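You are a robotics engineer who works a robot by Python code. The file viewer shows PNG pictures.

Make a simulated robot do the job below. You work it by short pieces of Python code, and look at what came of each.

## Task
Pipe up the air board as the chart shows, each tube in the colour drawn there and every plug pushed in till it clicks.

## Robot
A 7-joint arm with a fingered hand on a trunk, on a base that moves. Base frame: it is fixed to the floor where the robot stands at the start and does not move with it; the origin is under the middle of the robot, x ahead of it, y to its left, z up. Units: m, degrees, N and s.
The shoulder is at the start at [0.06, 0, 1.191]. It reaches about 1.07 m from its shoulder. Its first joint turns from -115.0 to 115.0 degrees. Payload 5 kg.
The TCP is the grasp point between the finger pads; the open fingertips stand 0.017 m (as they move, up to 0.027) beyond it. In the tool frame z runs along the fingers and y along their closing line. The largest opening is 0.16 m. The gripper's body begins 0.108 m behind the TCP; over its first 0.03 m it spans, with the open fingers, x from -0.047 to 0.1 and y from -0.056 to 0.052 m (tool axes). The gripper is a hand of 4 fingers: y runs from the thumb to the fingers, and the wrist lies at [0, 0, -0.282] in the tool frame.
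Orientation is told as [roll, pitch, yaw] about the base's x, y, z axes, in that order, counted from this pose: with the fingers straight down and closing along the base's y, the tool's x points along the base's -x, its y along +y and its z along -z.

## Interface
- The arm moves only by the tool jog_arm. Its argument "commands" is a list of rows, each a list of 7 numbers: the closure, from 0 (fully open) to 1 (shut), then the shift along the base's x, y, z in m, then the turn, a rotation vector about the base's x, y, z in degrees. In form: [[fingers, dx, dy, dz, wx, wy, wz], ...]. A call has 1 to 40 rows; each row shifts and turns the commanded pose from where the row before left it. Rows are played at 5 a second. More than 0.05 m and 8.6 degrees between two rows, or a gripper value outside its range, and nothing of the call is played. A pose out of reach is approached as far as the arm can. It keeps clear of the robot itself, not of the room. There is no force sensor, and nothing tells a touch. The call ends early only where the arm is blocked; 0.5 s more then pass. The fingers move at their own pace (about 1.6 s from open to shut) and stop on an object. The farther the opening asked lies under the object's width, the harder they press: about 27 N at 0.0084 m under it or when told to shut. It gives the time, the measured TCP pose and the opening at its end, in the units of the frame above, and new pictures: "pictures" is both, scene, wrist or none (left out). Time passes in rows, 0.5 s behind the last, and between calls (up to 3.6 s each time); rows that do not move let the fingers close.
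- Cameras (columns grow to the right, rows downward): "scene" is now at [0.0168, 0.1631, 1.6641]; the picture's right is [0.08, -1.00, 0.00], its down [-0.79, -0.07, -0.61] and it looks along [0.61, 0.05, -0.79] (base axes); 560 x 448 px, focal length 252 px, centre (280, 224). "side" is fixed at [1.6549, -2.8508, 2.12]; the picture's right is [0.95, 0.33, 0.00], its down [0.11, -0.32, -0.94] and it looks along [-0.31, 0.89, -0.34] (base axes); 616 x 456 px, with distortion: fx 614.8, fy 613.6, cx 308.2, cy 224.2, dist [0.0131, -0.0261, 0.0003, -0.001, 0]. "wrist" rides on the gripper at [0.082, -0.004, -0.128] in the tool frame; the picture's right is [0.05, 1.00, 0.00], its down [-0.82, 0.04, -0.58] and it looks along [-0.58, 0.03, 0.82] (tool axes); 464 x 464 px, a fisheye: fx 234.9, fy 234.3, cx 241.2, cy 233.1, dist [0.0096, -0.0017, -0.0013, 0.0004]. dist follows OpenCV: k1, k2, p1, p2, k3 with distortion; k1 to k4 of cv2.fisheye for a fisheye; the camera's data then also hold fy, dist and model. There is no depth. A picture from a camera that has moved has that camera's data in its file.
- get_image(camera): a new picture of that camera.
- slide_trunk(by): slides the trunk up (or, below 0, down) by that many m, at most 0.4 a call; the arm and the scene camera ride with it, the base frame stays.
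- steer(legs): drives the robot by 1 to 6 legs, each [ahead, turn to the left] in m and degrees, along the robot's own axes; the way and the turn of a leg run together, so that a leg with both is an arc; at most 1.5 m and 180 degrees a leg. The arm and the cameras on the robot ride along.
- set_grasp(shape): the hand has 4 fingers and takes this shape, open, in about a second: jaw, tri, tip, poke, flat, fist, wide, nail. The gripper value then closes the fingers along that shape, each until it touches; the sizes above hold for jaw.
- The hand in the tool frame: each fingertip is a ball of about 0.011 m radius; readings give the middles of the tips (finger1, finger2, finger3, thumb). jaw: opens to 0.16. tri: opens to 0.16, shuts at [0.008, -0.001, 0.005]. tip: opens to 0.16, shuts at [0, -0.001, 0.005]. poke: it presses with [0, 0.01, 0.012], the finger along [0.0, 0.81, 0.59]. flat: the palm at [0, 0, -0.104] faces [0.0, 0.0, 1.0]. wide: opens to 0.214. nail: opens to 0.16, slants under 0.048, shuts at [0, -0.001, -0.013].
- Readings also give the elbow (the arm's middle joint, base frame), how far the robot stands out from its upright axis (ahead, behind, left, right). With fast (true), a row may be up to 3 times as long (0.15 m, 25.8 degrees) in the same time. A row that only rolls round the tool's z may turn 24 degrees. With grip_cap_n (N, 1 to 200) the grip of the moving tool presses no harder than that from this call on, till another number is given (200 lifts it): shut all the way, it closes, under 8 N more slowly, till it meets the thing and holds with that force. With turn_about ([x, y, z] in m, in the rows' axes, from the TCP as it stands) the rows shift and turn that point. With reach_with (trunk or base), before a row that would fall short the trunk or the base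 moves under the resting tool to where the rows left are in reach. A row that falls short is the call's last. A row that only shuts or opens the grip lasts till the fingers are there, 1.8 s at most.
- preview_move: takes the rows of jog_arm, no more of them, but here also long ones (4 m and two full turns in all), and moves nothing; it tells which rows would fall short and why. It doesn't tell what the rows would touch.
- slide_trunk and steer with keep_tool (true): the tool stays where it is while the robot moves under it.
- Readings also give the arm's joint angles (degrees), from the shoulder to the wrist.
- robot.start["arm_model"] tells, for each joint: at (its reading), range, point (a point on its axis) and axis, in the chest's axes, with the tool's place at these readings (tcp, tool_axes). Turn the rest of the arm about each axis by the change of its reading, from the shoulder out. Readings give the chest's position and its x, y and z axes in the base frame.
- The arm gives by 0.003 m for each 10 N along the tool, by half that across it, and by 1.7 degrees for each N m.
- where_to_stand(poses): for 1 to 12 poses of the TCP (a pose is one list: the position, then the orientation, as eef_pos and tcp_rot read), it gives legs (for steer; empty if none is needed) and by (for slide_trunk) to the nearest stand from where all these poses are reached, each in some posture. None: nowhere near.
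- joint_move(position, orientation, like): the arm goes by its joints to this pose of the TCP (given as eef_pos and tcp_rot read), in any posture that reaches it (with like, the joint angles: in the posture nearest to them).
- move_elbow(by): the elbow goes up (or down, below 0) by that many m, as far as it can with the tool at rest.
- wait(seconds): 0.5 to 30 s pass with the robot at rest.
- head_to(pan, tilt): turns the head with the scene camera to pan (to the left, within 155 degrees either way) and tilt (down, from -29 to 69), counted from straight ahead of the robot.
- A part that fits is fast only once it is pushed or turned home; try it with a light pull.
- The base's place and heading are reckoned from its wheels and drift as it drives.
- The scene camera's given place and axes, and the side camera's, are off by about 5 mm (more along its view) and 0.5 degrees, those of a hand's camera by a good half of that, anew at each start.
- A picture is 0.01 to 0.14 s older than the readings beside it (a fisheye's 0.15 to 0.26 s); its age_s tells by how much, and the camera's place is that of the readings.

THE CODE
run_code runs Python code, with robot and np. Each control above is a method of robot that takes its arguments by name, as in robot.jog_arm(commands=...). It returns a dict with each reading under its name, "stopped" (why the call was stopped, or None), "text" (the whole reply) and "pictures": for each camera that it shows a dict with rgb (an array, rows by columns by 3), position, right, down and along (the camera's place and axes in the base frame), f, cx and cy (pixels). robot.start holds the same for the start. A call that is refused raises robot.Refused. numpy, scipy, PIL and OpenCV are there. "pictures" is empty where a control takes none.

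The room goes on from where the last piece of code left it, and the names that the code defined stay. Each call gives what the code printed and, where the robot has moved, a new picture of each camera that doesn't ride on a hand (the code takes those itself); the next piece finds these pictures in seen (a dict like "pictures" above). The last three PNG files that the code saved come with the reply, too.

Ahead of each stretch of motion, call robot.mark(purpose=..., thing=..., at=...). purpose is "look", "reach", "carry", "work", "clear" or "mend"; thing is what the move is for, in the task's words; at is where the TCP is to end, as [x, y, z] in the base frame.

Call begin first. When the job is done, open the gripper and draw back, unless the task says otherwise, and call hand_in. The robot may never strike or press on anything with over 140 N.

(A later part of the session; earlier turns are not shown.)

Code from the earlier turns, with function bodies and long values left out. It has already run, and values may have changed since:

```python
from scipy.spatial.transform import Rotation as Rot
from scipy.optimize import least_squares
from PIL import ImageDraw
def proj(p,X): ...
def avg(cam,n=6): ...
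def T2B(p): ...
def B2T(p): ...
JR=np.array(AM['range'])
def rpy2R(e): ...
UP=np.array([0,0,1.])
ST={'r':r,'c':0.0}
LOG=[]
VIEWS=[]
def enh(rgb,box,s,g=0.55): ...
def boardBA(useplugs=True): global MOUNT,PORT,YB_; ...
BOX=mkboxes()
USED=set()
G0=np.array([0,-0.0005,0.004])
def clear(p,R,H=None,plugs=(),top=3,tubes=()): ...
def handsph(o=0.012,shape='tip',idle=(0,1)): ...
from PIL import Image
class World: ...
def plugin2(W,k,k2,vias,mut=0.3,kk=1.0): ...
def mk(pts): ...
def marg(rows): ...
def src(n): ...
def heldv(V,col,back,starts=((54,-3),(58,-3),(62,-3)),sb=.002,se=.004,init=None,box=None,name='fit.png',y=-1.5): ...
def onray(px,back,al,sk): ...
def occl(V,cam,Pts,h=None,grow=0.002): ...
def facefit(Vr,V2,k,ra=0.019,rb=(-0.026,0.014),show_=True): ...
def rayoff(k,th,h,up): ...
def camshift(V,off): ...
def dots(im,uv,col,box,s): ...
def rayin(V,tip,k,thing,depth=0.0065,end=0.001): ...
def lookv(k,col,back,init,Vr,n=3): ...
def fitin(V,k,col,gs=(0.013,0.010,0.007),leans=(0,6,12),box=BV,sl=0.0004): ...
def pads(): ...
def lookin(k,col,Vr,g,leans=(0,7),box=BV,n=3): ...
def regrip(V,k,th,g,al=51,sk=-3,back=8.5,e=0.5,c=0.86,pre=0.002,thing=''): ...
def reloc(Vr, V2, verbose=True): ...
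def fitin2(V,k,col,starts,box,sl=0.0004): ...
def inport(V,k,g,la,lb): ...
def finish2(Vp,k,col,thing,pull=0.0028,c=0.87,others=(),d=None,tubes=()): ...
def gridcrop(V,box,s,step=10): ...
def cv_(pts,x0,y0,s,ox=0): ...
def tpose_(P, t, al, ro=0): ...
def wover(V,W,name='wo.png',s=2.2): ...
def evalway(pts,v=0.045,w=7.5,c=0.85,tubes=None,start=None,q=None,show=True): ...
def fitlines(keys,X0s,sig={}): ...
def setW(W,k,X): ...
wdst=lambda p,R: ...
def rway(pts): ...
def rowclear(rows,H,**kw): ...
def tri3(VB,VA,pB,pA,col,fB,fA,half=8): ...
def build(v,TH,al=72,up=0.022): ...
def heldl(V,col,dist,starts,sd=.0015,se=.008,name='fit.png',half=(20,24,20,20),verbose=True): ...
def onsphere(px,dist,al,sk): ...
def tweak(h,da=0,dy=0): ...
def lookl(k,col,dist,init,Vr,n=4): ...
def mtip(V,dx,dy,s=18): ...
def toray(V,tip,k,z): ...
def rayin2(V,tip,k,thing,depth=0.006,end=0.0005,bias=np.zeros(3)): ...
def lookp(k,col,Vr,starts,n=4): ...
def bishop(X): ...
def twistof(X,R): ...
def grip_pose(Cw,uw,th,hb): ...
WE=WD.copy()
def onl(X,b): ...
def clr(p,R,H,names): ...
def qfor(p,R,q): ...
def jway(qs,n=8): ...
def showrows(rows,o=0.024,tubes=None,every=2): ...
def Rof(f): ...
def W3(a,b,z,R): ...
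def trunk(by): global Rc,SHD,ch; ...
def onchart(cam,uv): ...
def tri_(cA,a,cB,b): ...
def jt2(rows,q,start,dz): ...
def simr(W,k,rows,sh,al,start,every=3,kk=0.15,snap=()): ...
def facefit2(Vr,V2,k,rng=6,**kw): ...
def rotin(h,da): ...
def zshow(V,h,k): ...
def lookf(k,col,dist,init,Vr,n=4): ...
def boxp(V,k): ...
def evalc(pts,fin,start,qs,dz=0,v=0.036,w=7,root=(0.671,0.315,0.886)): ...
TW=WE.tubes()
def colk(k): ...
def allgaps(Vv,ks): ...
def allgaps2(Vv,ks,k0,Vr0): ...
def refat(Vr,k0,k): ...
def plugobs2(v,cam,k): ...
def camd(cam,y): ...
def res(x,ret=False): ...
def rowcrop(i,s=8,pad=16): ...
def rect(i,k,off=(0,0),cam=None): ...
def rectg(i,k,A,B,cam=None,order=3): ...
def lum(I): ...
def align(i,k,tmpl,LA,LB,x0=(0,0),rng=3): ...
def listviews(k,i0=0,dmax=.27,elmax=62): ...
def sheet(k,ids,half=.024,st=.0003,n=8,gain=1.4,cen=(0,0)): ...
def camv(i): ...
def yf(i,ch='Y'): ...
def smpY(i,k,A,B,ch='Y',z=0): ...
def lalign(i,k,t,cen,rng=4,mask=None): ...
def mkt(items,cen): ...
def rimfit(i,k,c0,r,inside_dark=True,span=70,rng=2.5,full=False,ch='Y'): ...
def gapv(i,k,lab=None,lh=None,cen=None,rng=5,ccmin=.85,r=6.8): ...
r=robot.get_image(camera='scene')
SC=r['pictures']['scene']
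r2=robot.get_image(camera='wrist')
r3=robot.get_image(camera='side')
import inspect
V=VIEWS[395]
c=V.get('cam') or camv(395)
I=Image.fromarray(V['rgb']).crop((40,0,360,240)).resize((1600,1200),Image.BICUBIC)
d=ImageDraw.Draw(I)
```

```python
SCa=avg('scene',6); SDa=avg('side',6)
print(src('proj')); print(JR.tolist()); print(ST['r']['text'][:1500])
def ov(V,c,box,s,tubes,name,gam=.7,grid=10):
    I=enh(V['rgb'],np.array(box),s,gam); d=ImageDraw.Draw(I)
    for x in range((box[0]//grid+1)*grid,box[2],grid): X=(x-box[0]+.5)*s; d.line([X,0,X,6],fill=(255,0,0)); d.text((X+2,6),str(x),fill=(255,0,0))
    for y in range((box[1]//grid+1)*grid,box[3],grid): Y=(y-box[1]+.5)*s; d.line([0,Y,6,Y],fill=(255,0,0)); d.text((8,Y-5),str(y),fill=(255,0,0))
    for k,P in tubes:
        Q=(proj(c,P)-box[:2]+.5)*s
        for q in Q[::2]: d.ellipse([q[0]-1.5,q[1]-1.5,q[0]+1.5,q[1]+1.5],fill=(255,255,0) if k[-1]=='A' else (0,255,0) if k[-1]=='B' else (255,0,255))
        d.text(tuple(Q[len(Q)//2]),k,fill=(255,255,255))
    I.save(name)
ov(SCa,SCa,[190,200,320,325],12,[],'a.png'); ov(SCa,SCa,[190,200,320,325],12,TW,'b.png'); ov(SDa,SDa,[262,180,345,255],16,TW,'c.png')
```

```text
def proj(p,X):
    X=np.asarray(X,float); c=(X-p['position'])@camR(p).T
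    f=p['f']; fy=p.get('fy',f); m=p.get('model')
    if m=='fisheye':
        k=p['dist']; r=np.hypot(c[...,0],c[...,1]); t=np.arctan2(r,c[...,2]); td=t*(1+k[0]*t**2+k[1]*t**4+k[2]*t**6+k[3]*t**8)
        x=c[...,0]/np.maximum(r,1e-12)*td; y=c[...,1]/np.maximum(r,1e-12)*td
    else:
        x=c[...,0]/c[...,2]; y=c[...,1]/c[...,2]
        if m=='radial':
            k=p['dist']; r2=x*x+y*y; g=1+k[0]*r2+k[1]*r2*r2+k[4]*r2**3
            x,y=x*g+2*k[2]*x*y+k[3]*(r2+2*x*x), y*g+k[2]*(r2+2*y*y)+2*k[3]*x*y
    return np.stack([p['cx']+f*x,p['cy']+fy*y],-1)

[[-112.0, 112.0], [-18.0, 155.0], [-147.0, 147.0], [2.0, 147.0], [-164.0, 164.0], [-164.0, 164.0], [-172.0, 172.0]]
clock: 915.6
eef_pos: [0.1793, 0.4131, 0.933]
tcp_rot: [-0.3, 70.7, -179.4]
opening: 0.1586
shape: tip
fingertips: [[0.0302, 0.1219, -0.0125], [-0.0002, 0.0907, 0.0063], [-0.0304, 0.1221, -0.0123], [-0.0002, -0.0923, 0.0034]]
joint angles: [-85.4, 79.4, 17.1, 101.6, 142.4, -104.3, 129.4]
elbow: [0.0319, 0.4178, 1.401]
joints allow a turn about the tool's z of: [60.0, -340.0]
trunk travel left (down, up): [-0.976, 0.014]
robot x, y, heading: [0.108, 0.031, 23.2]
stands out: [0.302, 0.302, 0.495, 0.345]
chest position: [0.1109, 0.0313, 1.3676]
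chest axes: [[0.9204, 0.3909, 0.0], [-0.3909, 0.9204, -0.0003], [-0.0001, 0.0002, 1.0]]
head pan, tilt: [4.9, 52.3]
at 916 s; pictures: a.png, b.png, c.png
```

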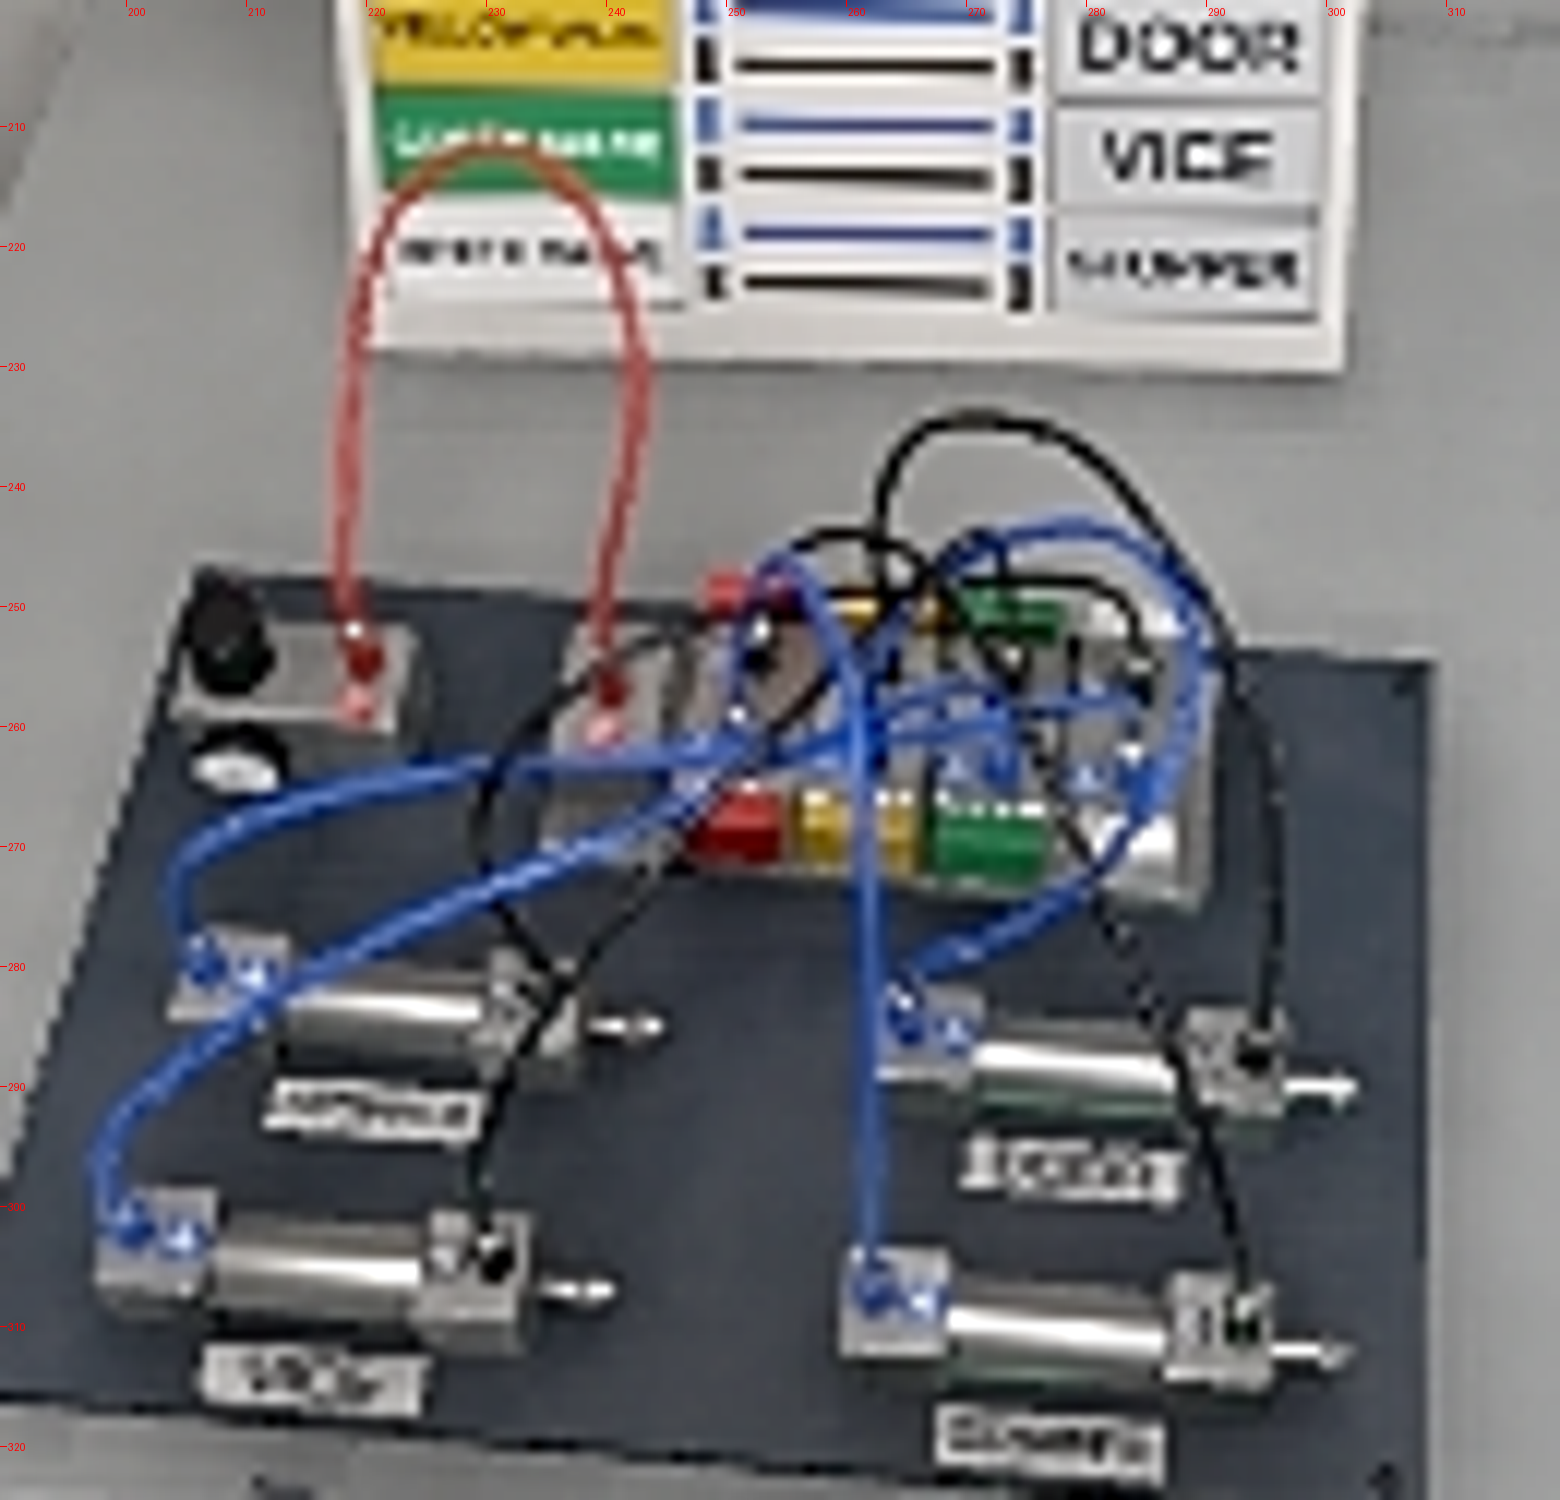

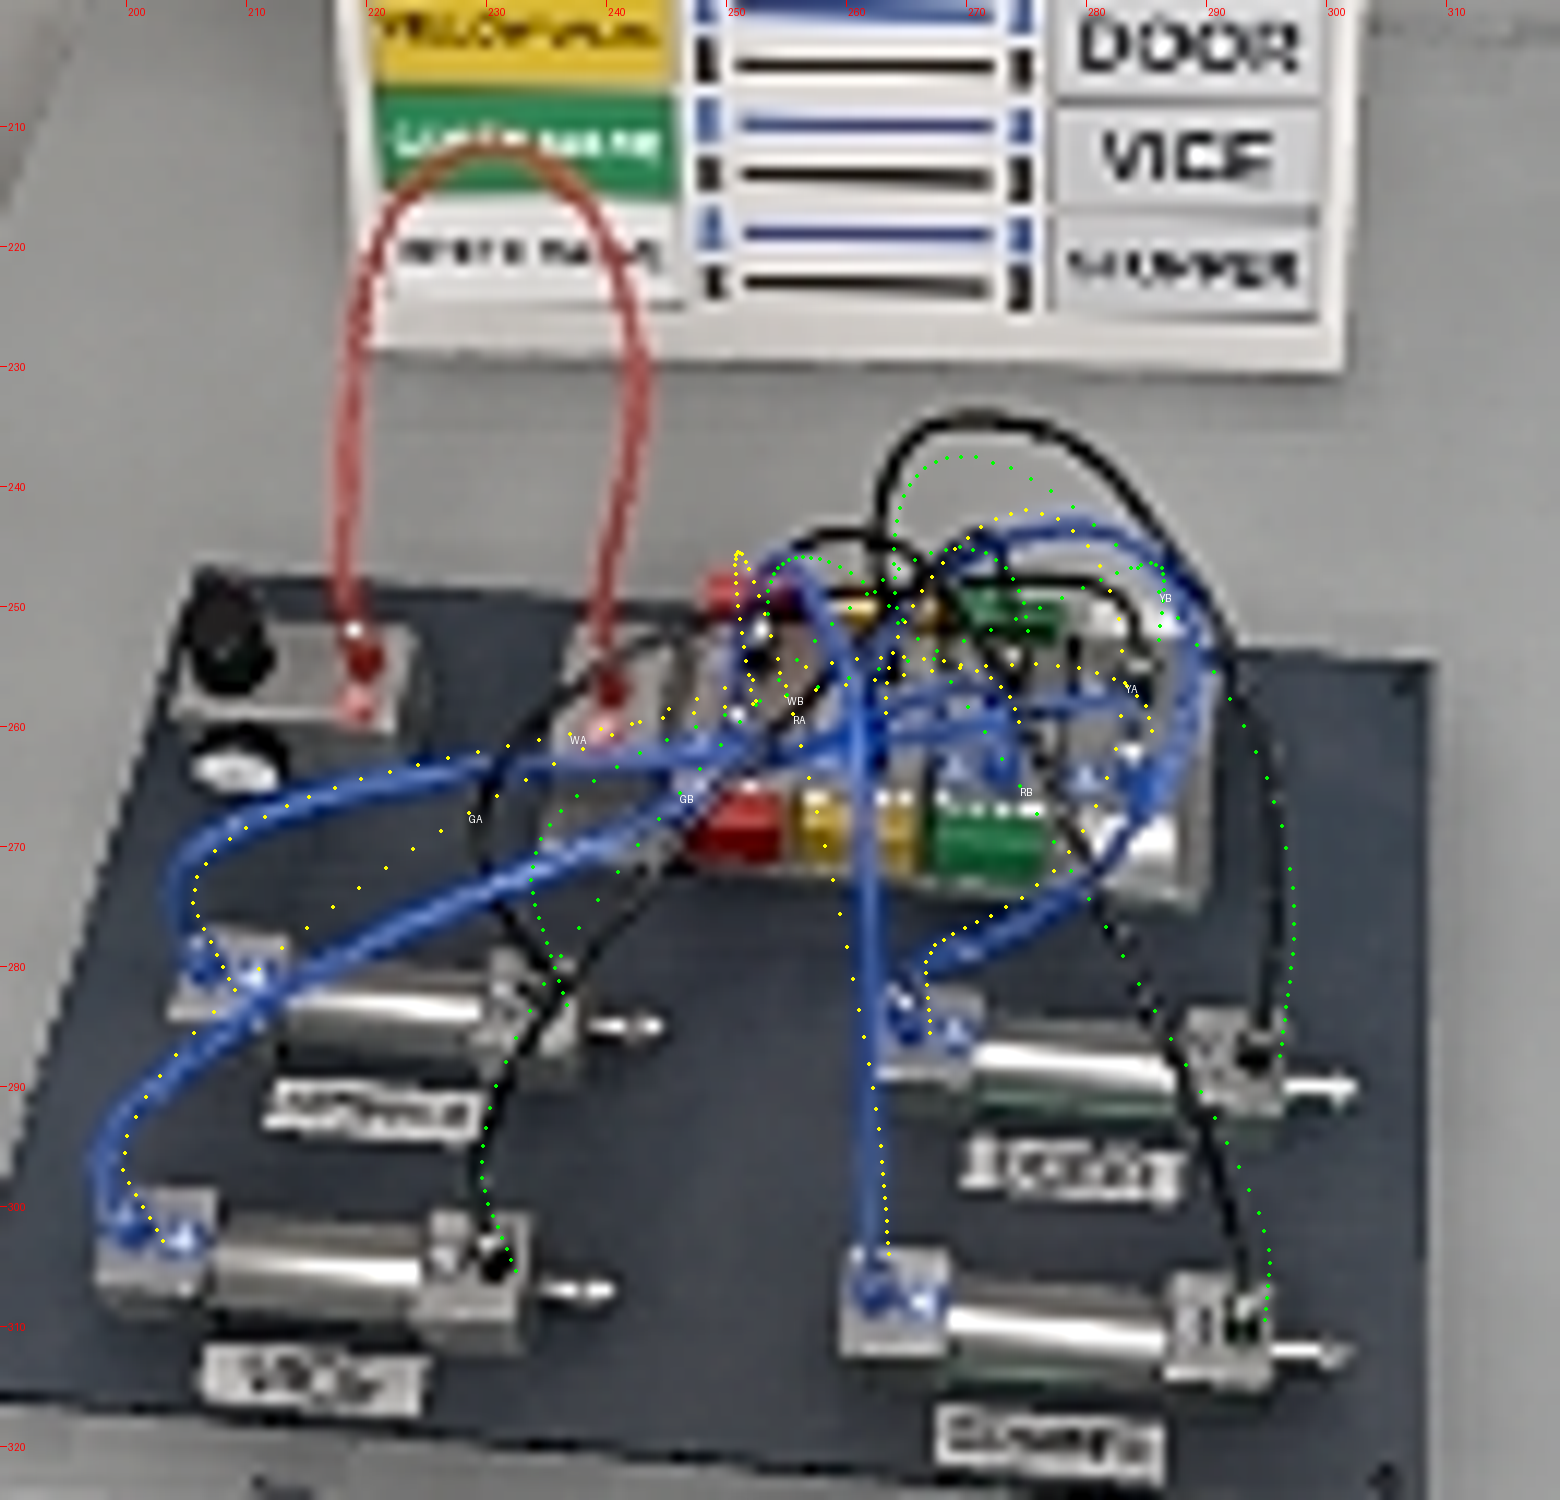

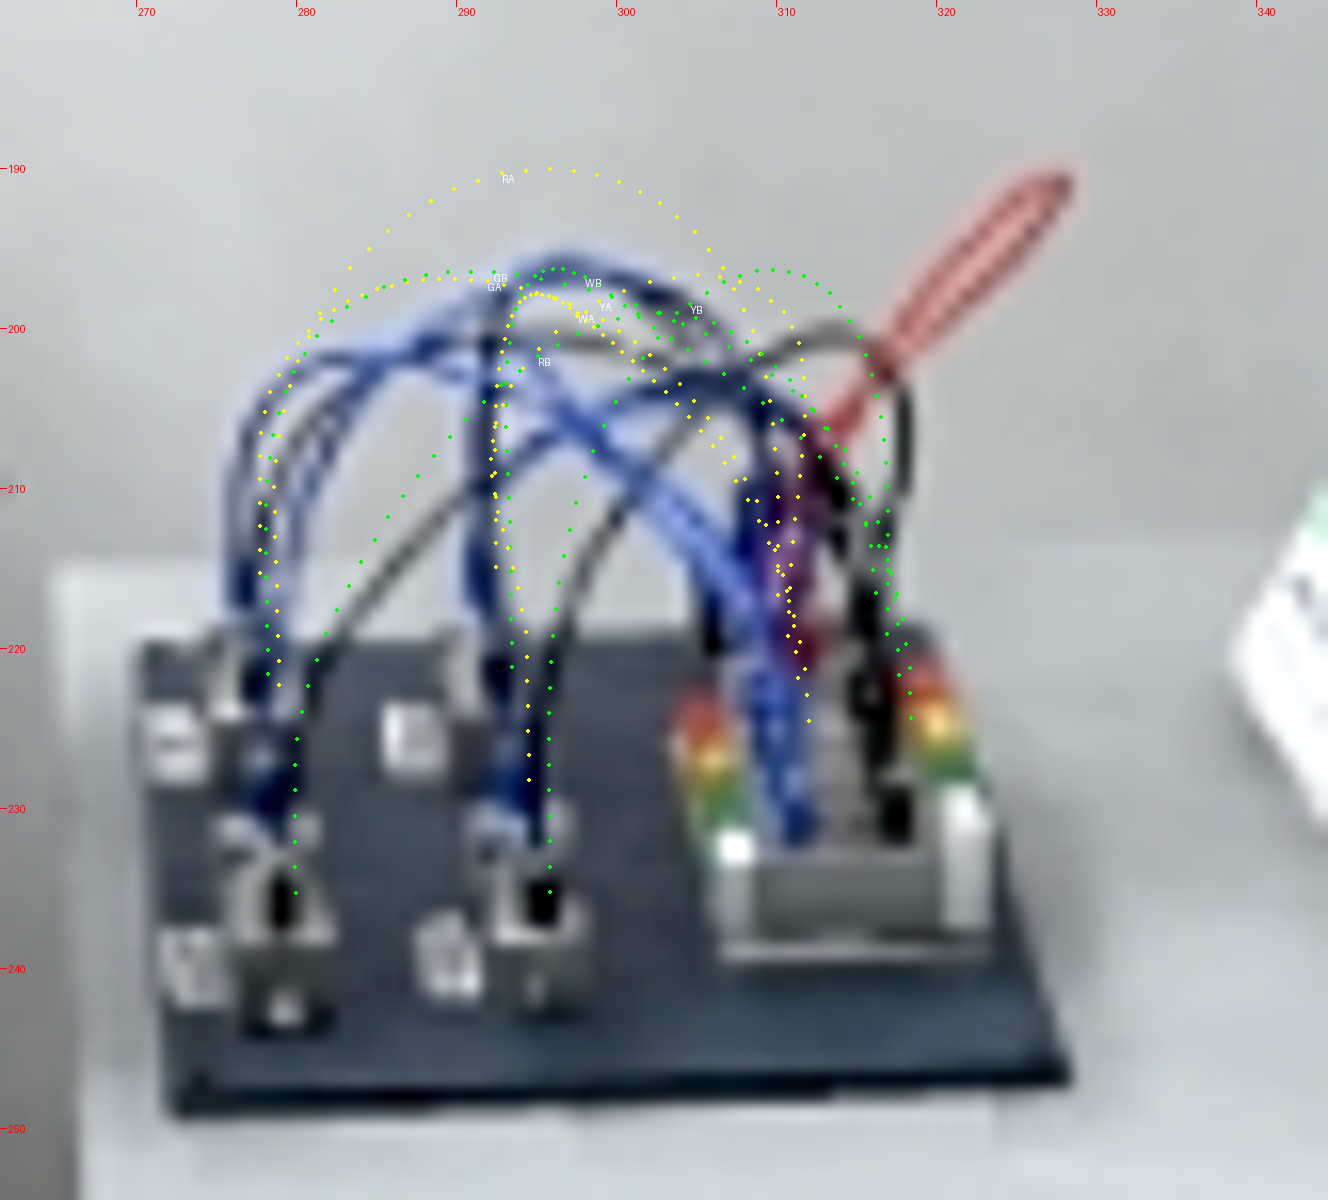

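```python
TRS={'P':[(355,630),(345,580),(347,450),(357,320),(385,235),(435,170),(495,148),(560,175),(610,245),(635,330),(640,400),(622,520),(600,640)],
'WA':[(1130,750),(1130,705),(1090,700),(1000,715),(900,735),(790,748),(650,757),(500,765),(400,782),(300,805),(215,838),(178,880),(180,930)],
'GA':[(1000,740),(995,705),(965,685),(900,703),(830,735),(760,765),(680,805),(600,848),(500,885),(400,930),(280,998),(180,1070),(115,1125),(102,1180),(115,1215)],
'WB':[(1140,665),(1130,610),(1090,582),(1000,578),(900,588),(800,598),(700,622),(600,662),(520,732),(482,810),(488,885),(530,945),(550,985)],
'GB':[(1012,655),(1008,590),(985,545),(940,570),(900,610),(820,690),(760,755),(670,865),(580,970),(520,1050),(482,1140),(475,1200),(488,1245)],
'RA':[(738,712),(738,650),(750,590),(775,555),(810,590),(848,670),(862,760),(868,900),(872,1100),(870,1260)],
'RB':[(760,628),(765,590),(790,552),(845,530),(905,550),(960,610),(1030,740),(1075,840),(1135,970),(1180,1080),(1220,1200),(1245,1300)],
'YA':[(868,730),(880,660),(910,610),(960,558),(1020,535),(1090,528),(1150,560),(1188,620),(1188,710),(1155,800),(1095,875),(1010,930),(925,965),(905,1000)],
'YB':[(885,640),(880,560),(882,490),(915,435),(980,417),(1060,437),(1140,510),(1210,620),(1260,740),(1277,850),(1272,960),(1262,1030)]}
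TRW={'P':[(280,580),(258,480),(250,350),(265,230),(320,145),(410,103),(470,120),(508,175),(518,260),(510,400),(512,515)],
'WA':[(1020,450),(1018,380),(985,320),(920,282),(820,268),(700,272),(560,290),(420,335),(280,420),(180,525),(130,630),(135,720),(165,805)],
'GA':[(905,465),(900,370),(885,310),(830,275),(750,262),(650,280),(520,320),(380,390),(250,490),(130,630),(70,770),(62,880),(90,975),(118,1020)],
'WB':[(990,420),(975,320),(930,235),(860,175),(780,125),(680,100),(580,115),(500,175),(452,270),(443,370),(465,490),(510,615),(540,700)],
'GB':[(878,440),(870,330),(865,220),(850,160),(810,140),(760,160),(700,220),(630,320),(570,440),(540,560),(535,680),(550,790),(565,860)],
'RA':[(655,500),(655,400),(668,280),(700,170),(750,90),(820,38),(880,27),(950,55),(1010,125),(1050,230),(1066,360),(1065,520),(1055,680),(1048,750)],
'RB':[(643,470),(648,390),(680,300),(740,215),(820,155),(900,128),(980,130),(1080,165),(1190,225),(1290,315),(1380,420),(1420,540),(1425,640),(1412,705)],
'YA':[(782,470),(790,370),(820,280),(880,205),(950,145),(1030,105),(1120,85),(1185,100),(1205,145),(1175,225),(1100,320),(1020,400),(960,480),(935,560),(932,600)],
'YB':[(762,455),(752,350),(752,260),(775,185),(830,120),(910,70),(1000,48),(1080,60),(1160,105),(1230,185),(1275,290),(1283,400),(1268,510),(1255,570)]}
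ENDS={'P':('P','regP'),'WA':('WA','stA'),'GA':('GA','viA'),'WB':('WB','stB'),'GB':('GB','viB'),'RA':('RA','grA'),'RB':('RB','grB'),'YA':('YA','doA'),'YB':('YB','doB')}
obsS={'regP':(362,660),'P':(608,688),'stA':(205,965),'viA':(130,1225),'viB':(494,1258),'doA':(905,1015),'doB':(1255,1055),'grA':(875,1290),'grB':(1245,1325),'RB':(757,655),'WA':(1130,780),'GA':(1000,765)}
dS=np.array([np.array(v)/12-.5+[190,200]-proj(SCa,PORT[k]+UP*.012) for k,v in obsS.items()]); oS=dS.mean(0); print(oS,dS.std(0))
cW=VIEWS[395].get('cam') or camv(395)
from scipy.interpolate import BSpline
nC=10; kn=np.r_[[0]*3,np.linspace(0,1,nC-2),[1]*3]; Bm=BSpline.design_matrix(np.linspace(0,1,100),kn,3).toarray()
def p2c(Q,C):
    A=C[:-1]; D=C[1:]-C[:-1]; t=np.clip(((Q[:,None]-A)*D).sum(2)/((D*D).sum(1)+1e-9),0,1); E=Q[:,None]-(A+t[...,None]*D); j=np.linalg.norm(E,axis=2).argmin(1); return E[np.arange(len(Q)),j]
TN={}; TWd=dict(TW)
for k,(e0,e1) in ENDS.items():
    A0,A1=PORT[e0]+UP*.0293,PORT[e1]+UP*.0293
    if k=='P':
        s=np.linspace(0,1,100)[:,None]; P0=A0*(1-s)+A1*s+np.sin(np.pi*s)**.7*(UP*.17+T2B(np.array([.09,0,0.])))
    else:
        P0=TWd[k]; P0=P0 if np.linalg.norm(P0[0]-A0)<np.linalg.norm(P0[-1]-A0) else P0[::-1]; i1=np.linalg.norm(P0-A1,axis=1).argmin(); P0=np.stack([np.interp(np.linspace(0,i1,100),np.arange(100),P0[:,j]) for j in range(3)],1)
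    C0_=np.linalg.lstsq(Bm,P0,rcond=None)[0]; qs=np.array(TRS[k])/12-.5+[190,200]-oS; qw=np.array(TRW[k])/5-.5+[40,0]
    def curve(x): return Bm@np.vstack([A0,x.reshape(-1,3),A1])
    def res(x):
        P=curve(x); D=np.diff(P,axis=0); L=np.linalg.norm(D,axis=1); t=D/L[:,None]
        return np.r_[p2c(qs,proj(SCa,P)).ravel()/.5,p2c(qw,proj(cW,P)).ravel()/1.5,(t[0]-UP)/.1,(t[-1]+UP)/.1,np.diff(t,axis=0).ravel()/.08,(L/L.mean()-1)/.15]
    s=least_squares(res,C0_[1:-1].ravel(),x_scale=.01,loss='soft_l1'); P=curve(s.x); TN[k]=P
    print(k,'len %.3f top %.3f cost %.0f'%(np.linalg.norm(np.diff(P,axis=0),axis=1).sum(),P[:,2].max(),s.cost),[np.round(B2T(P[j]),3).tolist() for j in (10,20,30,40,50)])
TW2=list(TN.items())
SDo=dict(SDa); SDo['cx']=SDa['cx']-.8; SDo['cy']=SDa['cy']+.8
ov(SDa,SDo,[262,180,345,255],14,TW2,'c.png'); ov(VIEWS[395],cW,[40,0,360,240],4,TW2,'a.png',grid=50)
```

```text
[-1.5612  1.2977] [0.3859 0.5239]
P len 0.449 top 1.051 cost 26 [[0.701, 0.361, 0.93], [0.719, 0.351, 0.971], [0.744, 0.349, 1.009], [0.773, 0.363, 1.042], [0.792, 0.4, 1.05]]
WA len 0.453 top 0.988 cost 14 [[0.664, 0.18, 0.93], [0.642, 0.207, 0.959], [0.62, 0.243, 0.975], [0.605, 0.286, 0.984], [0.596, 0.331, 0.988]]
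GA len 0.455 top 0.991 cost 13 [[0.663, 0.223, 0.931], [0.64, 0.242, 0.965], [0.61, 0.272, 0.983], [0.581, 0.307, 0.99], [0.556, 0.345, 0.991]]
WB len 0.457 top 1.040 cost 19 [[0.705, 0.178, 0.932], [0.689, 0.199, 0.969], [0.666, 0.228, 0.997], [0.644, 0.26, 1.021], [0.622, 0.298, 1.038]]
GB len 0.450 top 1.023 cost 13 [[0.71, 0.22, 0.932], [0.695, 0.225, 0.974], [0.663, 0.237, 1.004], [0.625, 0.256, 1.02], [0.586, 0.278, 1.023]]
RA len 0.466 top 1.057 cost 11 [[0.672, 0.309, 0.933], [0.67, 0.3, 0.98], [0.655, 0.286, 1.022], [0.623, 0.267, 1.05], [0.581, 0.25, 1.056]]
RB len 0.464 top 1.024 cost 13 [[0.704, 0.304, 0.932], [0.695, 0.284, 0.973], [0.676, 0.257, 1.006], [0.644, 0.228, 1.022], [0.604, 0.204, 1.021]]
YA len 0.461 top 1.041 cost 21 [[0.677, 0.259, 0.932], [0.684, 0.238, 0.973], [0.682, 0.206, 1.007], [0.663, 0.172, 1.032], [0.623, 0.152, 1.04]]
YB len 0.458 top 1.050 cost 14 [[0.716, 0.267, 0.932], [0.721, 0.26, 0.978], [0.716, 0.239, 1.018], [0.697, 0.206, 1.044], [0.667, 0.172, 1.05]]
at 916 s; pictures: c.png, a.png
```

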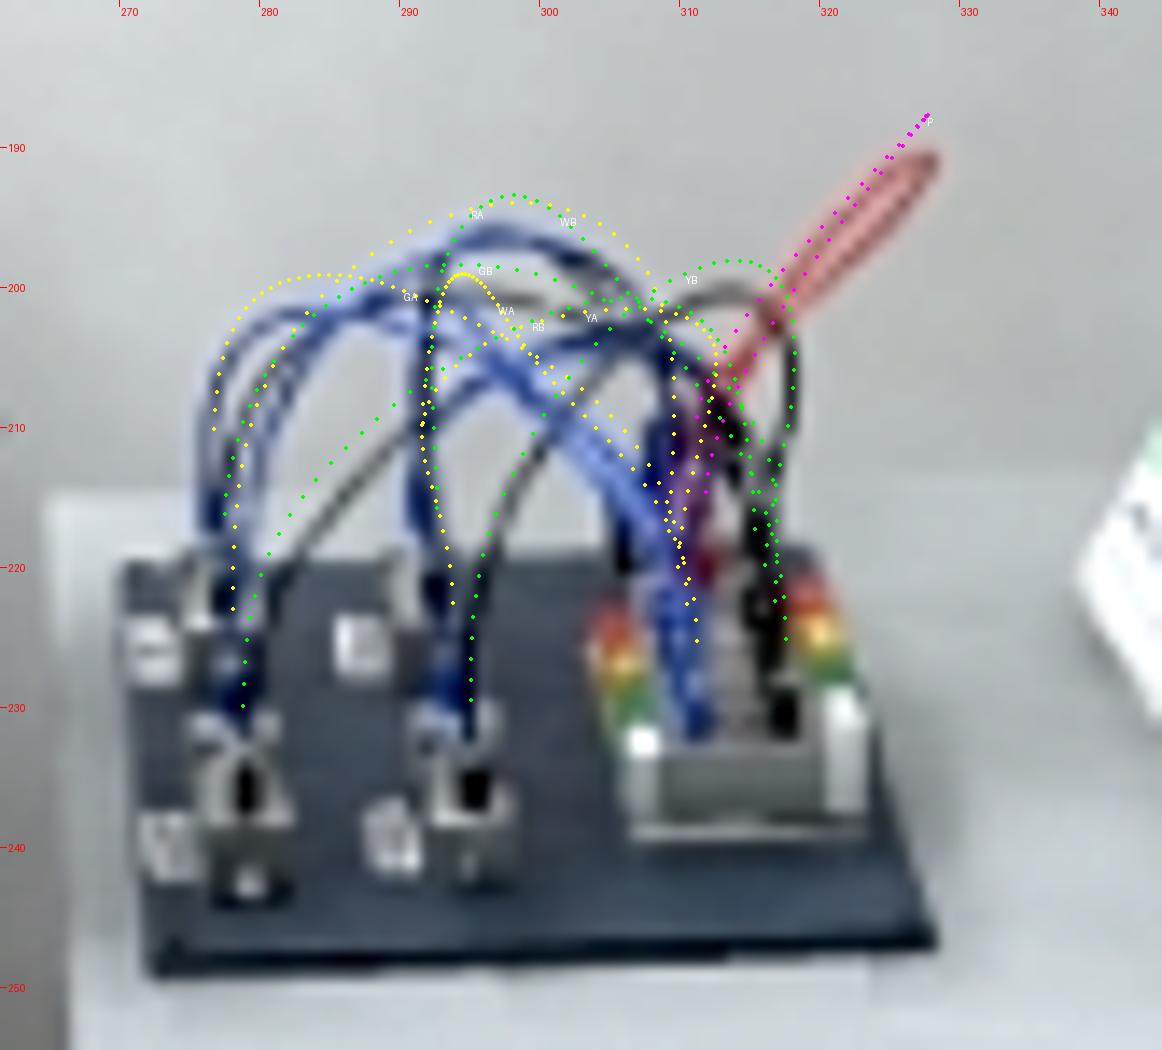

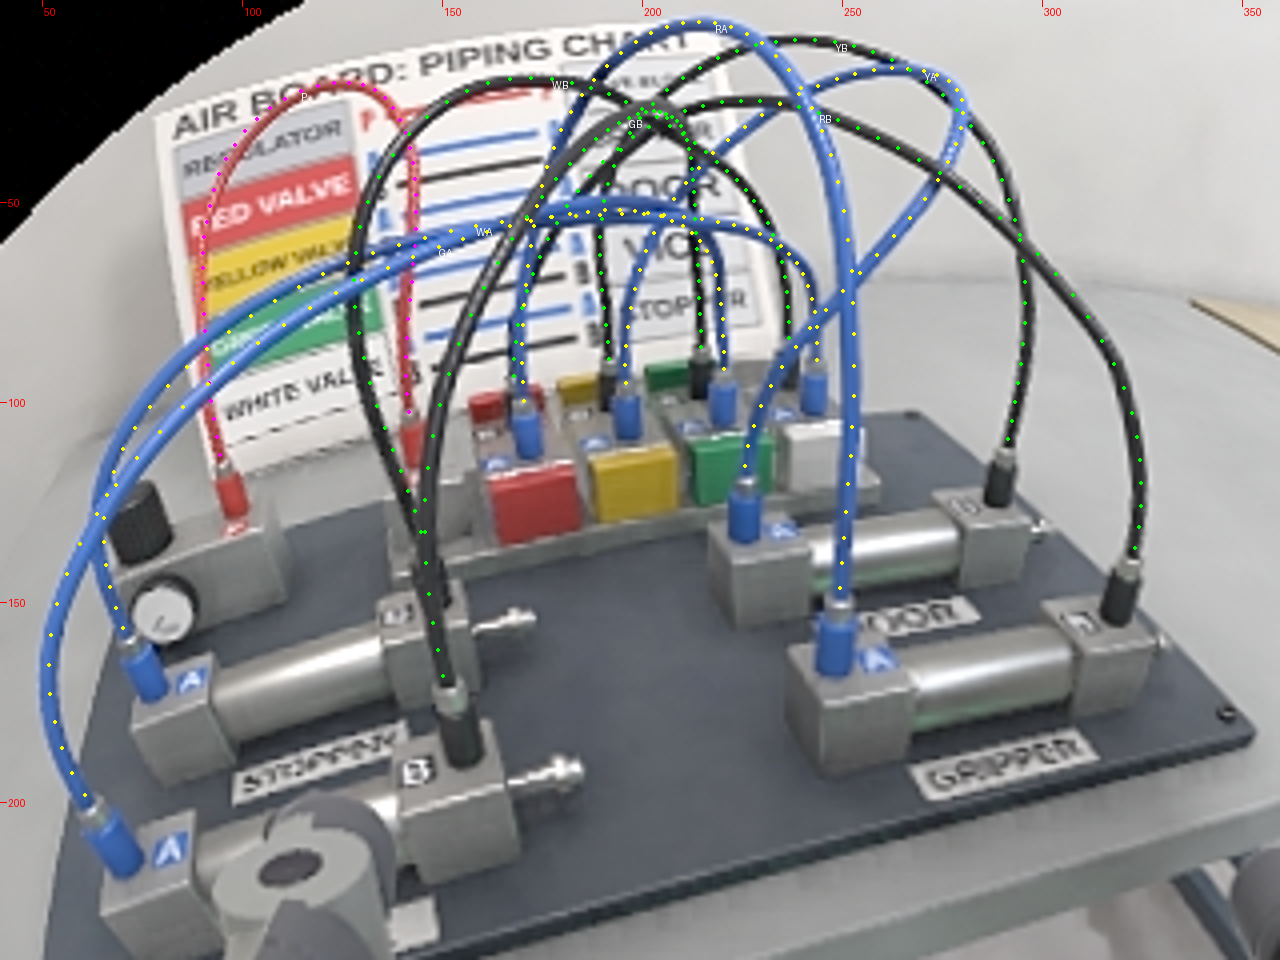

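```python
TWold=TW; TW=TW2
print(WE.o if not hasattr(WE.o,'__len__') or len(str(WE.o))<300 else type(WE.o))
TT={k:B2T(P) for k,P in TN.items()}; SS={k:np.r_[0,np.cumsum(np.linalg.norm(np.diff(P,axis=0),axis=1))] for k,P in TN.items()}; SS={k:np.minimum(s,s[-1]-s) for k,s in SS.items()}
def mpose(k,phi,t,side=1,ro=0,h=.0205,d=(0,0,0)):
    # wrist toward azimuth phi (T frame), tilt t; side=+1 camera on the upper side, -1 on the lower side
    ph,tt=np.radians(phi),np.radians(t); w=np.array([np.sin(tt)*np.cos(ph),np.sin(tt)*np.sin(ph),np.cos(tt)]); z=-w
    x=side*np.array([-np.cos(tt)*np.cos(ph),-np.cos(tt)*np.sin(ph),np.sin(tt)]); y=np.cross(z,x); R=T2B(np.stack([x,y,z])).T@Rot.from_euler('z',ro,degrees=True).as_matrix()
    return PORT[k]+UP*h+T2B(np.array(d,float))-R@G0,R
def tubepen(p,R,H,skip=None):
    nm,X,r=H; W=B2T(p+X@R.T); out={}
    for k,P in TT.items():
        D=np.linalg.norm(W[:,None]-P[None],axis=2)-r[:,None]-.003
        if k==skip: D[:,SS[k]<.008]=1
        pen=np.maximum(-D,0); sc=pen/(SS[k][None]+.015); i,j=np.unravel_index(sc.argmax(),sc.shape)
        if sc[i,j]>0: out[k]=(round(float(sc[i,j]),2),round(float(pen[i,j]*1e3)),round(float(SS[k][j]*1e3)),nm[i])
    return out
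def hard(p,R,H,skip=None,top=1):
    nm,X,r=H; W=B2T(p+X@R.T); out=clear(p,R,H,top=3)
    for k in USED:
        if k==skip: continue
        c=B2T(PORT[k]); rr=np.hypot(W[:,0]-c[0],W[:,1]-c[1]); h=W[:,2]-c[2]
        D=np.min([np.hypot(np.maximum(rr-rad,0),np.maximum(h-ht,0)) for rad,ht in ((.007,.022),(.005,.030))],0)-r; i=D.argmin(); out.append((round(float(D[i]*1e3),1),'plug '+k,nm[i]))
    return sorted(out)[:top]
H12=handsph(.0125)
CAND={}
for k in ['RA','YA','YB']:
    res_=[]
    for phi in range(-180,180,15):
        for t in (10,20,30,40,50,60):
            for side in (1,-1):
                p,R=mpose(k,phi,t,side); hd=hard(p,R,H12,k)[0]
                if hd[0]<0: continue
                tp=tubepen(p,R,H12,k); res_.append((sum(v[0] for v in tp.values()),phi,t,side,hd,wdst(p,R),tp))
    res_.sort(key=lambda x:x[0]); CAND[k]=res_; print(k,len(res_))
    for x in res_[:16]: print('  %.2f'%x[0],x[1:5],'wd %.2f'%x[5],x[6])
```

```text
<class 'dict'>
RA 75
  0.08 (30, 50, 1, (0.4, 'plug RB', 'thk1')) wd 0.87 {'P': (0.08, 9, 109, 'palm')}
  0.08 (105, 50, -1, (0.8, 'plug RB', 'f20')) wd 0.76 {'P': (0.08, 3, 23, 'f21'), 'WA': (0.0, 1, 137, 'palm')}
  0.10 (105, 60, -1, (1.0, 'plug RB', 'f20')) wd 0.80 {'P': (0.1, 3, 18, 'f21'), 'WA': (0.0, 1, 137, 'palm')}
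  0.11 (105, 40, -1, (0.5, 'plug RB', 'f20')) wd 0.73 {'P': (0.11, 10, 78, 'f32'), 'WA': (0.0, 1, 137, 'palm')}
  0.15 (105, 40, 1, (0.0, 'plug RB', 'th0')) wd 0.73 {'P': (0.08, 5, 46, 'th2'), 'WB': (0.07, 3, 28, 'f3k2')}
  0.17 (30, 40, 1, (2.3, 'plug RB', 'thk1')) wd 0.83 {'P': (0.17, 40, 218, 'wrist')}
  0.18 (105, 30, -1, (-0.0, 'plug RB', 'f20')) wd 0.70 {'P': (0.18, 13, 55, 'f22')}
  0.19 (120, 10, -1, (2.4, 'valves', 'f2n')) wd 0.64 {'P': (0.12, 8, 50, 'f2k2'), 'WA': (0.0, 0, 220, 'palm'), 'WB': (0.03, 8, 222, 'palm'), 'RA': (0.04, 6, 132, 'palm')}
  0.27 (105, 50, 1, (0.4, 'plug RB', 'th0')) wd 0.76 {'P': (0.09, 4, 27, 'th1'), 'WB': (0.18, 5, 14, 'f3k2')}
  0.28 (15, 10, 1, (2.4, 'valves', 'thn')) wd 0.68 {'WB': (0.04, 9, 227, 'cam'), 'RA': (0.04, 6, 123, 'palm'), 'RB': (0.08, 9, 99, 'th2'), 'YA': (0.08, 5, 51, 'thk2'), 'YB': (0.04, 2, 42, 'thk2')}
  0.29 (120, 20, -1, (2.2, 'valves', 'f2n')) wd 0.65 {'P': (0.21, 13, 46, 'f2k2'), 'WA': (0.05, 10, 197, 'palm'), 'WB': (0.03, 5, 148, 'palm')}
  0.29 (30, 30, 1, (2.6, 'valves', 'thn')) wd 0.78 {'P': (0.19, 36, 170, 'wrist'), 'YB': (0.1, 6, 42, 'thk2')}
  0.31 (120, 30, -1, (2.6, 'valves', 'f2n')) wd 0.67 {'P': (0.23, 13, 41, 'f22'), 'WA': (0.06, 11, 174, 'palm'), 'WB': (0.02, 3, 120, 'palm')}
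  0.31 (165, 10, -1, (2.4, 'valves', 'thn')) wd 0.60 {'P': (0.06, 4, 55, 'f32'), 'WA': (0.03, 6, 192, 'palm'), 'GA': (0.07, 16, 216, 'cam'), 'WB': (0.07, 16, 213, 'palm'), 'RA': (0.08, 12, 127, 'palm')}
  0.32 (-45, 10, 1, (2.4, 'valves', 'thn')) wd 0.64 {'P': (0.08, 6, 55, 'f1k2'), 'WB': (0.03, 7, 213, 'palm'), 'GB': (0.0, 0, 127, 'palm'), 'RA': (0.09, 14, 151, 'palm'), 'RB': (0.12, 18, 136, 'palm')}
  0.32 (30, 10, 1, (2.4, 'valves', 'thn')) wd 0.68 {'P': (0.01, 2, 114, 'palm'), 'WB': (0.05, 12, 213, 'cam'), 'GB': (0.01, 2, 196, 'cam'), 'RA': (0.03, 4, 118, 'palm'), 'RB': (0.06, 6, 89, 'th2'), 'YB': (0.16, 10, 46, 'thk2')}
YA 25
  0.31 (45, 20, 1, (1.0, 'plug YB', 'thk1')) wd 0.70 {'WB': (0.02, 4, 171, 'cam'), 'GB': (0.02, 4, 159, 'cam'), 'RA': (0.1, 13, 123, 'palm'), 'RB': (0.06, 10, 173, 'cam'), 'YB': (0.11, 11, 84, 'th2')}
  0.33 (-135, 30, -1, (2.0, 'plug GA', 'thk1')) wd 0.50 {'WA': (0.03, 5, 147, 'palm'), 'GA': (0.01, 2, 129, 'palm'), 'WB': (0.07, 10, 130, 'palm'), 'GB': (0.06, 11, 155, 'palm'), 'RB': (0.11, 27, 225, 'wrist'), 'YA': (0.05, 8, 135, 'palm')}
  0.42 (45, 10, 1, (2.4, 'valves', 'thn')) wd 0.65 {'WB': (0.02, 6, 213, 'palm'), 'GB': (0.11, 7, 46, 'thk2'), 'RA': (0.09, 12, 118, 'palm'), 'RB': (0.1, 22, 201, 'cam'), 'YB': (0.1, 13, 116, 'palm')}
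  0.48 (-135, 20, -1, (2.2, 'valves', 'thn')) wd 0.53 {'WA': (0.03, 5, 156, 'palm'), 'GA': (0.04, 5, 129, 'palm'), 'WB': (0.08, 15, 166, 'palm'), 'GB': (0.14, 8, 46, 'thk2'), 'RA': (0.05, 10, 175, 'palm'), 'RB': (0.08, 17, 197, 'palm'), 'YA': (0.06, 8, 121, 'palm')}
  0.54 (-150, 10, -1, (2.4, 'valves', 'thn')) wd 0.56 {'WA': (0.03, 6, 169, 'palm'), 'GA': (0.05, 7, 138, 'palm'), 'WB': (0.11, 16, 139, 'palm'), 'GB': (0.1, 14, 127, 'palm'), 'RA': (0.12, 17, 123, 'palm'), 'RB': (0.09, 13, 136, 'palm'), 'YA': (0.04, 6, 126, 'palm'), 'YB': (0.0, 0, 162, 'palm')}
  0.55 (30, 10, 1, (2.4, 'plug RA', 'f2k1')) wd 0.66 {'WB': (0.01, 2, 139, 'palm'), 'GB': (0.25, 15, 46, 'th2'), 'RA': (0.09, 13, 127, 'palm'), 'RB': (0.08, 12, 140, 'palm'), 'YA': (0.03, 4, 121, 'palm'), 'YB': (0.09, 13, 125, 'palm')}
  0.55 (105, 40, 1, (0.0, 'plug YB', 'th0')) wd 0.70 {'WA': (0.02, 5, 183, 'palm'), 'RA': (0.03, 5, 141, 'cam'), 'RB': (0.32, 14, 28, 'th1'), 'YA': (0.18, 10, 42, 'f10')}
  0.63 (-135, 10, -1, (2.4, 'valves', 'thn')) wd 0.56 {'WA': (0.03, 5, 160, 'f12'), 'GA': (0.02, 3, 133, 'f12'), 'WB': (0.08, 15, 162, 'palm'), 'GB': (0.21, 13, 46, 'th2'), 'RA': (0.09, 13, 127, 'palm'), 'RB': (0.08, 17, 197, 'palm'), 'YA': (0.09, 12, 121, 'palm'), 'YB': (0.03, 5, 129, 'palm')}
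  0.64 (150, 20, 1, (1.2, 'plug RA', 'thk1')) wd 0.57 {'WA': (0.14, 16, 96, 'f12'), 'GA': (0.07, 12, 147, 'palm'), 'WB': (0.13, 31, 216, 'wrist'), 'GB': (0.11, 23, 200, 'palm'), 'RA': (0.18, 8, 28, 'th1'), 'RB': (0.01, 2, 178, 'palm')}
  0.69 (-120, 10, -1, (2.4, 'valves', 'thn')) wd 0.57 {'WA': (0.04, 6, 142, 'f12'), 'GA': (0.02, 2, 124, 'f22'), 'WB': (0.09, 16, 157, 'palm'), 'GB': (0.2, 12, 46, 'thk2'), 'RA': (0.11, 19, 160, 'palm'), 'RB': (0.08, 17, 192, 'palm'), 'YA': (0.1, 16, 135, 'palm'), 'YB': (0.05, 8, 125, 'palm')}
  0.70 (-150, 20, -1, (0.3, 'plug stB', 'f10')) wd 0.52 {'WA': (0.03, 6, 169, 'palm'), 'GA': (0.11, 4, 23, 'th1'), 'WB': (0.19, 5, 9, 'f1n'), 'GB': (0.09, 13, 127, 'palm'), 'RA': (0.12, 26, 207, 'wrist'), 'RB': (0.05, 11, 206, 'wrist'), 'YA': (0.11, 13, 107, 'cam')}
  0.71 (-120, 40, -1, (3.0, 'plug YB', 'thn')) wd 0.50 {'WA': (0.07, 11, 147, 'f32'), 'GA': (0.04, 6, 119, 'f32'), 'WB': (0.03, 3, 78, 'th2'), 'GB': (0.14, 6, 27, 'th1'), 'RB': (0.05, 11, 211, 'wrist'), 'YA': (0.23, 10, 28, 'f1k2'), 'YB': (0.15, 27, 162, 'wrist')}
  0.72 (-120, 20, -1, (2.2, 'valves', 'thn')) wd 0.54 {'WA': (0.03, 5, 147, 'f22'), 'GA': (0.06, 7, 115, 'f22'), 'WB': (0.08, 11, 120, 'palm'), 'GB': (0.28, 17, 46, 'th2'), 'RA': (0.03, 5, 179, 'palm'), 'RB': (0.09, 16, 154, 'palm'), 'YA': (0.13, 19, 131, 'palm'), 'YB': (0.02, 4, 167, 'palm')}
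  0.74 (-45, 20, 1, (1.7, 'plug YB', 'f2k1')) wd 0.65 {'WA': (0.05, 5, 87, 'th2'), 'GA': (0.04, 3, 60, 'th2'), 'WB': (0.1, 16, 148, 'palm'), 'GB': (0.09, 14, 136, 'palm'), 'RA': (0.11, 19, 156, 'cam'), 'RB': (0.09, 14, 136, 'palm'), 'YA': (0.12, 17, 131, 'palm'), 'YB': (0.14, 27, 171, 'wrist')}
  0.77 (-45, 10, 1, (2.4, 'valves', 'thn')) wd 0.62 {'WA': (0.06, 6, 100, 'th2'), 'GA': (0.07, 6, 73, 'th2'), 'WB': (0.11, 17, 143, 'palm'), 'GB': (0.11, 19, 159, 'palm'), 'RA': (0.05, 8, 156, 'cam'), 'RB': (0.13, 8, 47, 'f2k2'), 'YA': (0.12, 18, 135, 'palm'), 'YB': (0.12, 20, 153, 'palm')}
  0.80 (-120, 30, -1, (2.6, 'valves', 'thn')) wd 0.51 {'WA': (0.04, 7, 160, 'f32'), 'GA': (0.08, 12, 129, 'f32'), 'WB': (0.11, 11, 88, 'th2'), 'GB': (0.26, 14, 41, 'thk2'), 'RB': (0.08, 17, 192, 'palm'), 'YA': (0.15, 21, 131, 'palm'), 'YB': (0.08, 16, 195, 'wrist')}
YB 8
  0.04 (-45, 30, 1, (-0.0, 'rcaps', 'f20')) wd 0.71 {'WB': (0.03, 3, 74, 'th2'), 'YB': (0.01, 2, 120, 'palm')}
  0.21 (45, 30, -1, (-0.0, 'rcaps', 'f20')) wd 0.78 {'P': (0.14, 26, 175, 'wrist'), 'RB': (0.07, 3, 28, 'th1')}
  0.24 (30, 10, -1, (2.1, 'rcaps', 'f20')) wd 0.69 {'RA': (0.05, 3, 47, 'thk2'), 'RB': (0.1, 5, 33, 'th1'), 'YB': (0.09, 13, 129, 'palm')}
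  0.24 (-30, 20, 1, (1.2, 'plug GB', 'thk1')) wd 0.70 {'GB': (0.14, 6, 27, 'th1'), 'YB': (0.1, 17, 157, 'palm')}
  0.28 (30, 20, -1, (1.0, 'plug RB', 'thk1')) wd 0.74 {'P': (0.04, 6, 147, 'palm'), 'RB': (0.23, 10, 28, 'th1'), 'YB': (0.01, 1, 120, 'palm')}
  0.35 (-30, 10, 1, (2.1, 'rcaps', 'f20')) wd 0.67 {'GB': (0.12, 12, 86, 'th2'), 'RA': (0.11, 18, 141, 'cam'), 'RB': (0.02, 3, 145, 'palm'), 'YA': (0.0, 0, 116, 'palm'), 'YB': (0.1, 18, 157, 'palm')}
  0.90 (150, 10, -1, (1.3, 'rcaps', 'f2n')) wd 0.62 {'P': (0.15, 11, 55, 'f1k2'), 'WA': (0.02, 5, 211, 'cam'), 'GA': (0.2, 12, 46, 'thk2'), 'WB': (0.1, 20, 189, 'palm'), 'GB': (0.07, 10, 132, 'palm'), 'RA': (0.15, 19, 113, 'palm'), 'RB': (0.1, 16, 145, 'palm'), 'YA': (0.06, 7, 93, 'th2'), 'YB': (0.05, 6, 116, 'palm')}
  0.99 (-165, 10, -1, (2.4, 'valves', 'thn')) wd 0.60 {'P': (0.18, 12, 50, 'f31'), 'WB': (0.12, 17, 134, 'palm'), 'GB': (0.28, 12, 27, 'th1'), 'RA': (0.13, 20, 146, 'palm'), 'RB': (0.11, 16, 131, 'palm'), 'YA': (0.08, 11, 126, 'palm'), 'YB': (0.09, 13, 129, 'palm')}
at 916 s; pictures: none, as the robot has not moved
```

```python
last=None
for t,pc,Rc,pe,re in LOG:
    pe=np.array(pe); R=rpy2R(re); g=pe+R@G0
    k=min(PORT,key=lambda k:np.linalg.norm((PORT[k]-g)[:2])); dxy=np.linalg.norm((PORT[k]-g)[:2]); h=(g-PORT[k])[2]
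    if dxy<.012 and h<.033:
        if k!=last: print('\n'+k,'t=%.0f tilt %.0f:'%(t,np.degrees(np.arccos(-R[2,2]))),end=' '); last=k
        print('%.1f/%.1f'%(h*1e3,(pe[2]-pc[2])*1e3),end=' ')
print(); print({k:(v if np.size(v)<5 else np.shape(v)) for k,v in WE.o.items()} if all(not isinstance(v,dict) for v in WE.o.values()) else list(WE.o.items())[:1])
```

```text
RB t=85 tilt 59: 31.5/4.6 33.0/-1.4 26.2/-0.2 23.4/3.0 21.7/5.3 21.3/8.9 21.7/-0.2 21.7/-4.1 21.7/-4.1 24.9/-1.0 
RA t=125 tilt 54: 32.9/-1.1 26.9/0.9 20.0/7.0 20.5/-3.5 
regP t=199 tilt 55: 27.6/0.9 21.2/9.0 22.2/-4.0 26.2/-2.0 27.5/2.9 21.2/5.6 21.0/7.4 20.8/10.2 24.1/-3.0 30.1/-0.4 29.1/-0.4 29.6/4.1 27.4/5.9 27.0/9.5 27.0/0.0 28.3/-4.7 27.3/9.2 26.9/14.4 28.4/-0.3 
P t=260 tilt 61: 26.7/9.0 28.9/0.2 
YB t=305 tilt 51: 27.3/0.7 21.0/3.9 17.8/5.2 18.0/8.7 27.0/-1.0 28.5/0.4 25.9/7.8 28.2/-1.0 
RB t=340 tilt 50: 32.8/-0.1 27.5/-0.5 24.3/7.3 24.1/9.1 26.5/-0.6 
GB t=393 tilt 54: 26.2/0.3 17.9/8.0 18.5/-2.9 
YA t=429 tilt 53: 28.4/1.2 19.7/8.4 20.3/-2.4 
WB t=462 tilt 53: 32.3/-1.0 27.4/1.0 17.7/8.1 18.8/-2.0 
GA t=501 tilt 54: 28.2/0.7 19.0/7.7 19.3/-2.8 
WA t=546 tilt 53: 26.4/0.3 18.9/9.0 21.1/-0.1 
stA t=627 tilt 58: 27.3/1.9 19.6/10.4 20.4/-1.5 
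stB t=666 tilt 49: 29.3/4.9 14.9/6.7 26.0/1.0 20.8/4.8 15.5/7.7 15.3/10.0 16.9/-0.9 
viA t=700 tilt 56: 32.7/0.5 26.5/0.8 22.5/5.8 16.1/6.6 15.7/8.2 17.0/-1.2 
viB t=732 tilt 66: 29.1/1.1 22.2/7.1 23.8/1.2 17.4/2.1 14.7/3.8 23.7/0.4 28.7/1.9 26.3/1.0 19.1/8.1 21.1/-0.3 
doA t=769 tilt 51: 25.8/1.4 22.5/0.6 20.3/8.8 20.3/-2.4 22.1/0.3 23.2/0.1 19.8/4.8 16.7/7.7 16.4/9.1 17.6/-1.2 
doB t=819 tilt 55: 29.9/1.0 30.9/1.5 29.3/0.4 28.7/0.4 24.4/4.1 18.2/3.9 17.8/6.0 16.8/6.7 19.6/0.4 
grB t=857 tilt 51: 30.9/1.0 27.3/-0.3 28.4/0.6 22.7/2.9 16.0/3.2 15.5/5.9 17.5/-0.8 
grA t=890 tilt 53: 31.0/0.9 27.6/0.3 24.4/3.1 19.3/5.1 18.9/7.2 17.4/6.9 20.1/0.2 22.6/0.1 22.4/1.1 20.3/5.0 18.6/6.2 18.3/7.4 18.8/-0.1 19.2/-1.2 20.9/1.0 
{'WA': array([0.672 , 0.1699, 0.8863]), 'GA': array([0.6716, 0.2181, 0.8863]), 'WB': array([0.7101, 0.1702, 0.8863]), 'GB': array([0.7097, 0.2184, 0.8863]), 'YA': array([0.6712, 0.2663, 0.8863]), 'YB': array([0.7093, 0.2666, 0.8863]), 'RA': array([0.6707, 0.3145, 0.8863]), 'RB': array([0.7088, 0.3148, 0.8863])}
at 916 s; pictures: none, as the robot has not moved
```

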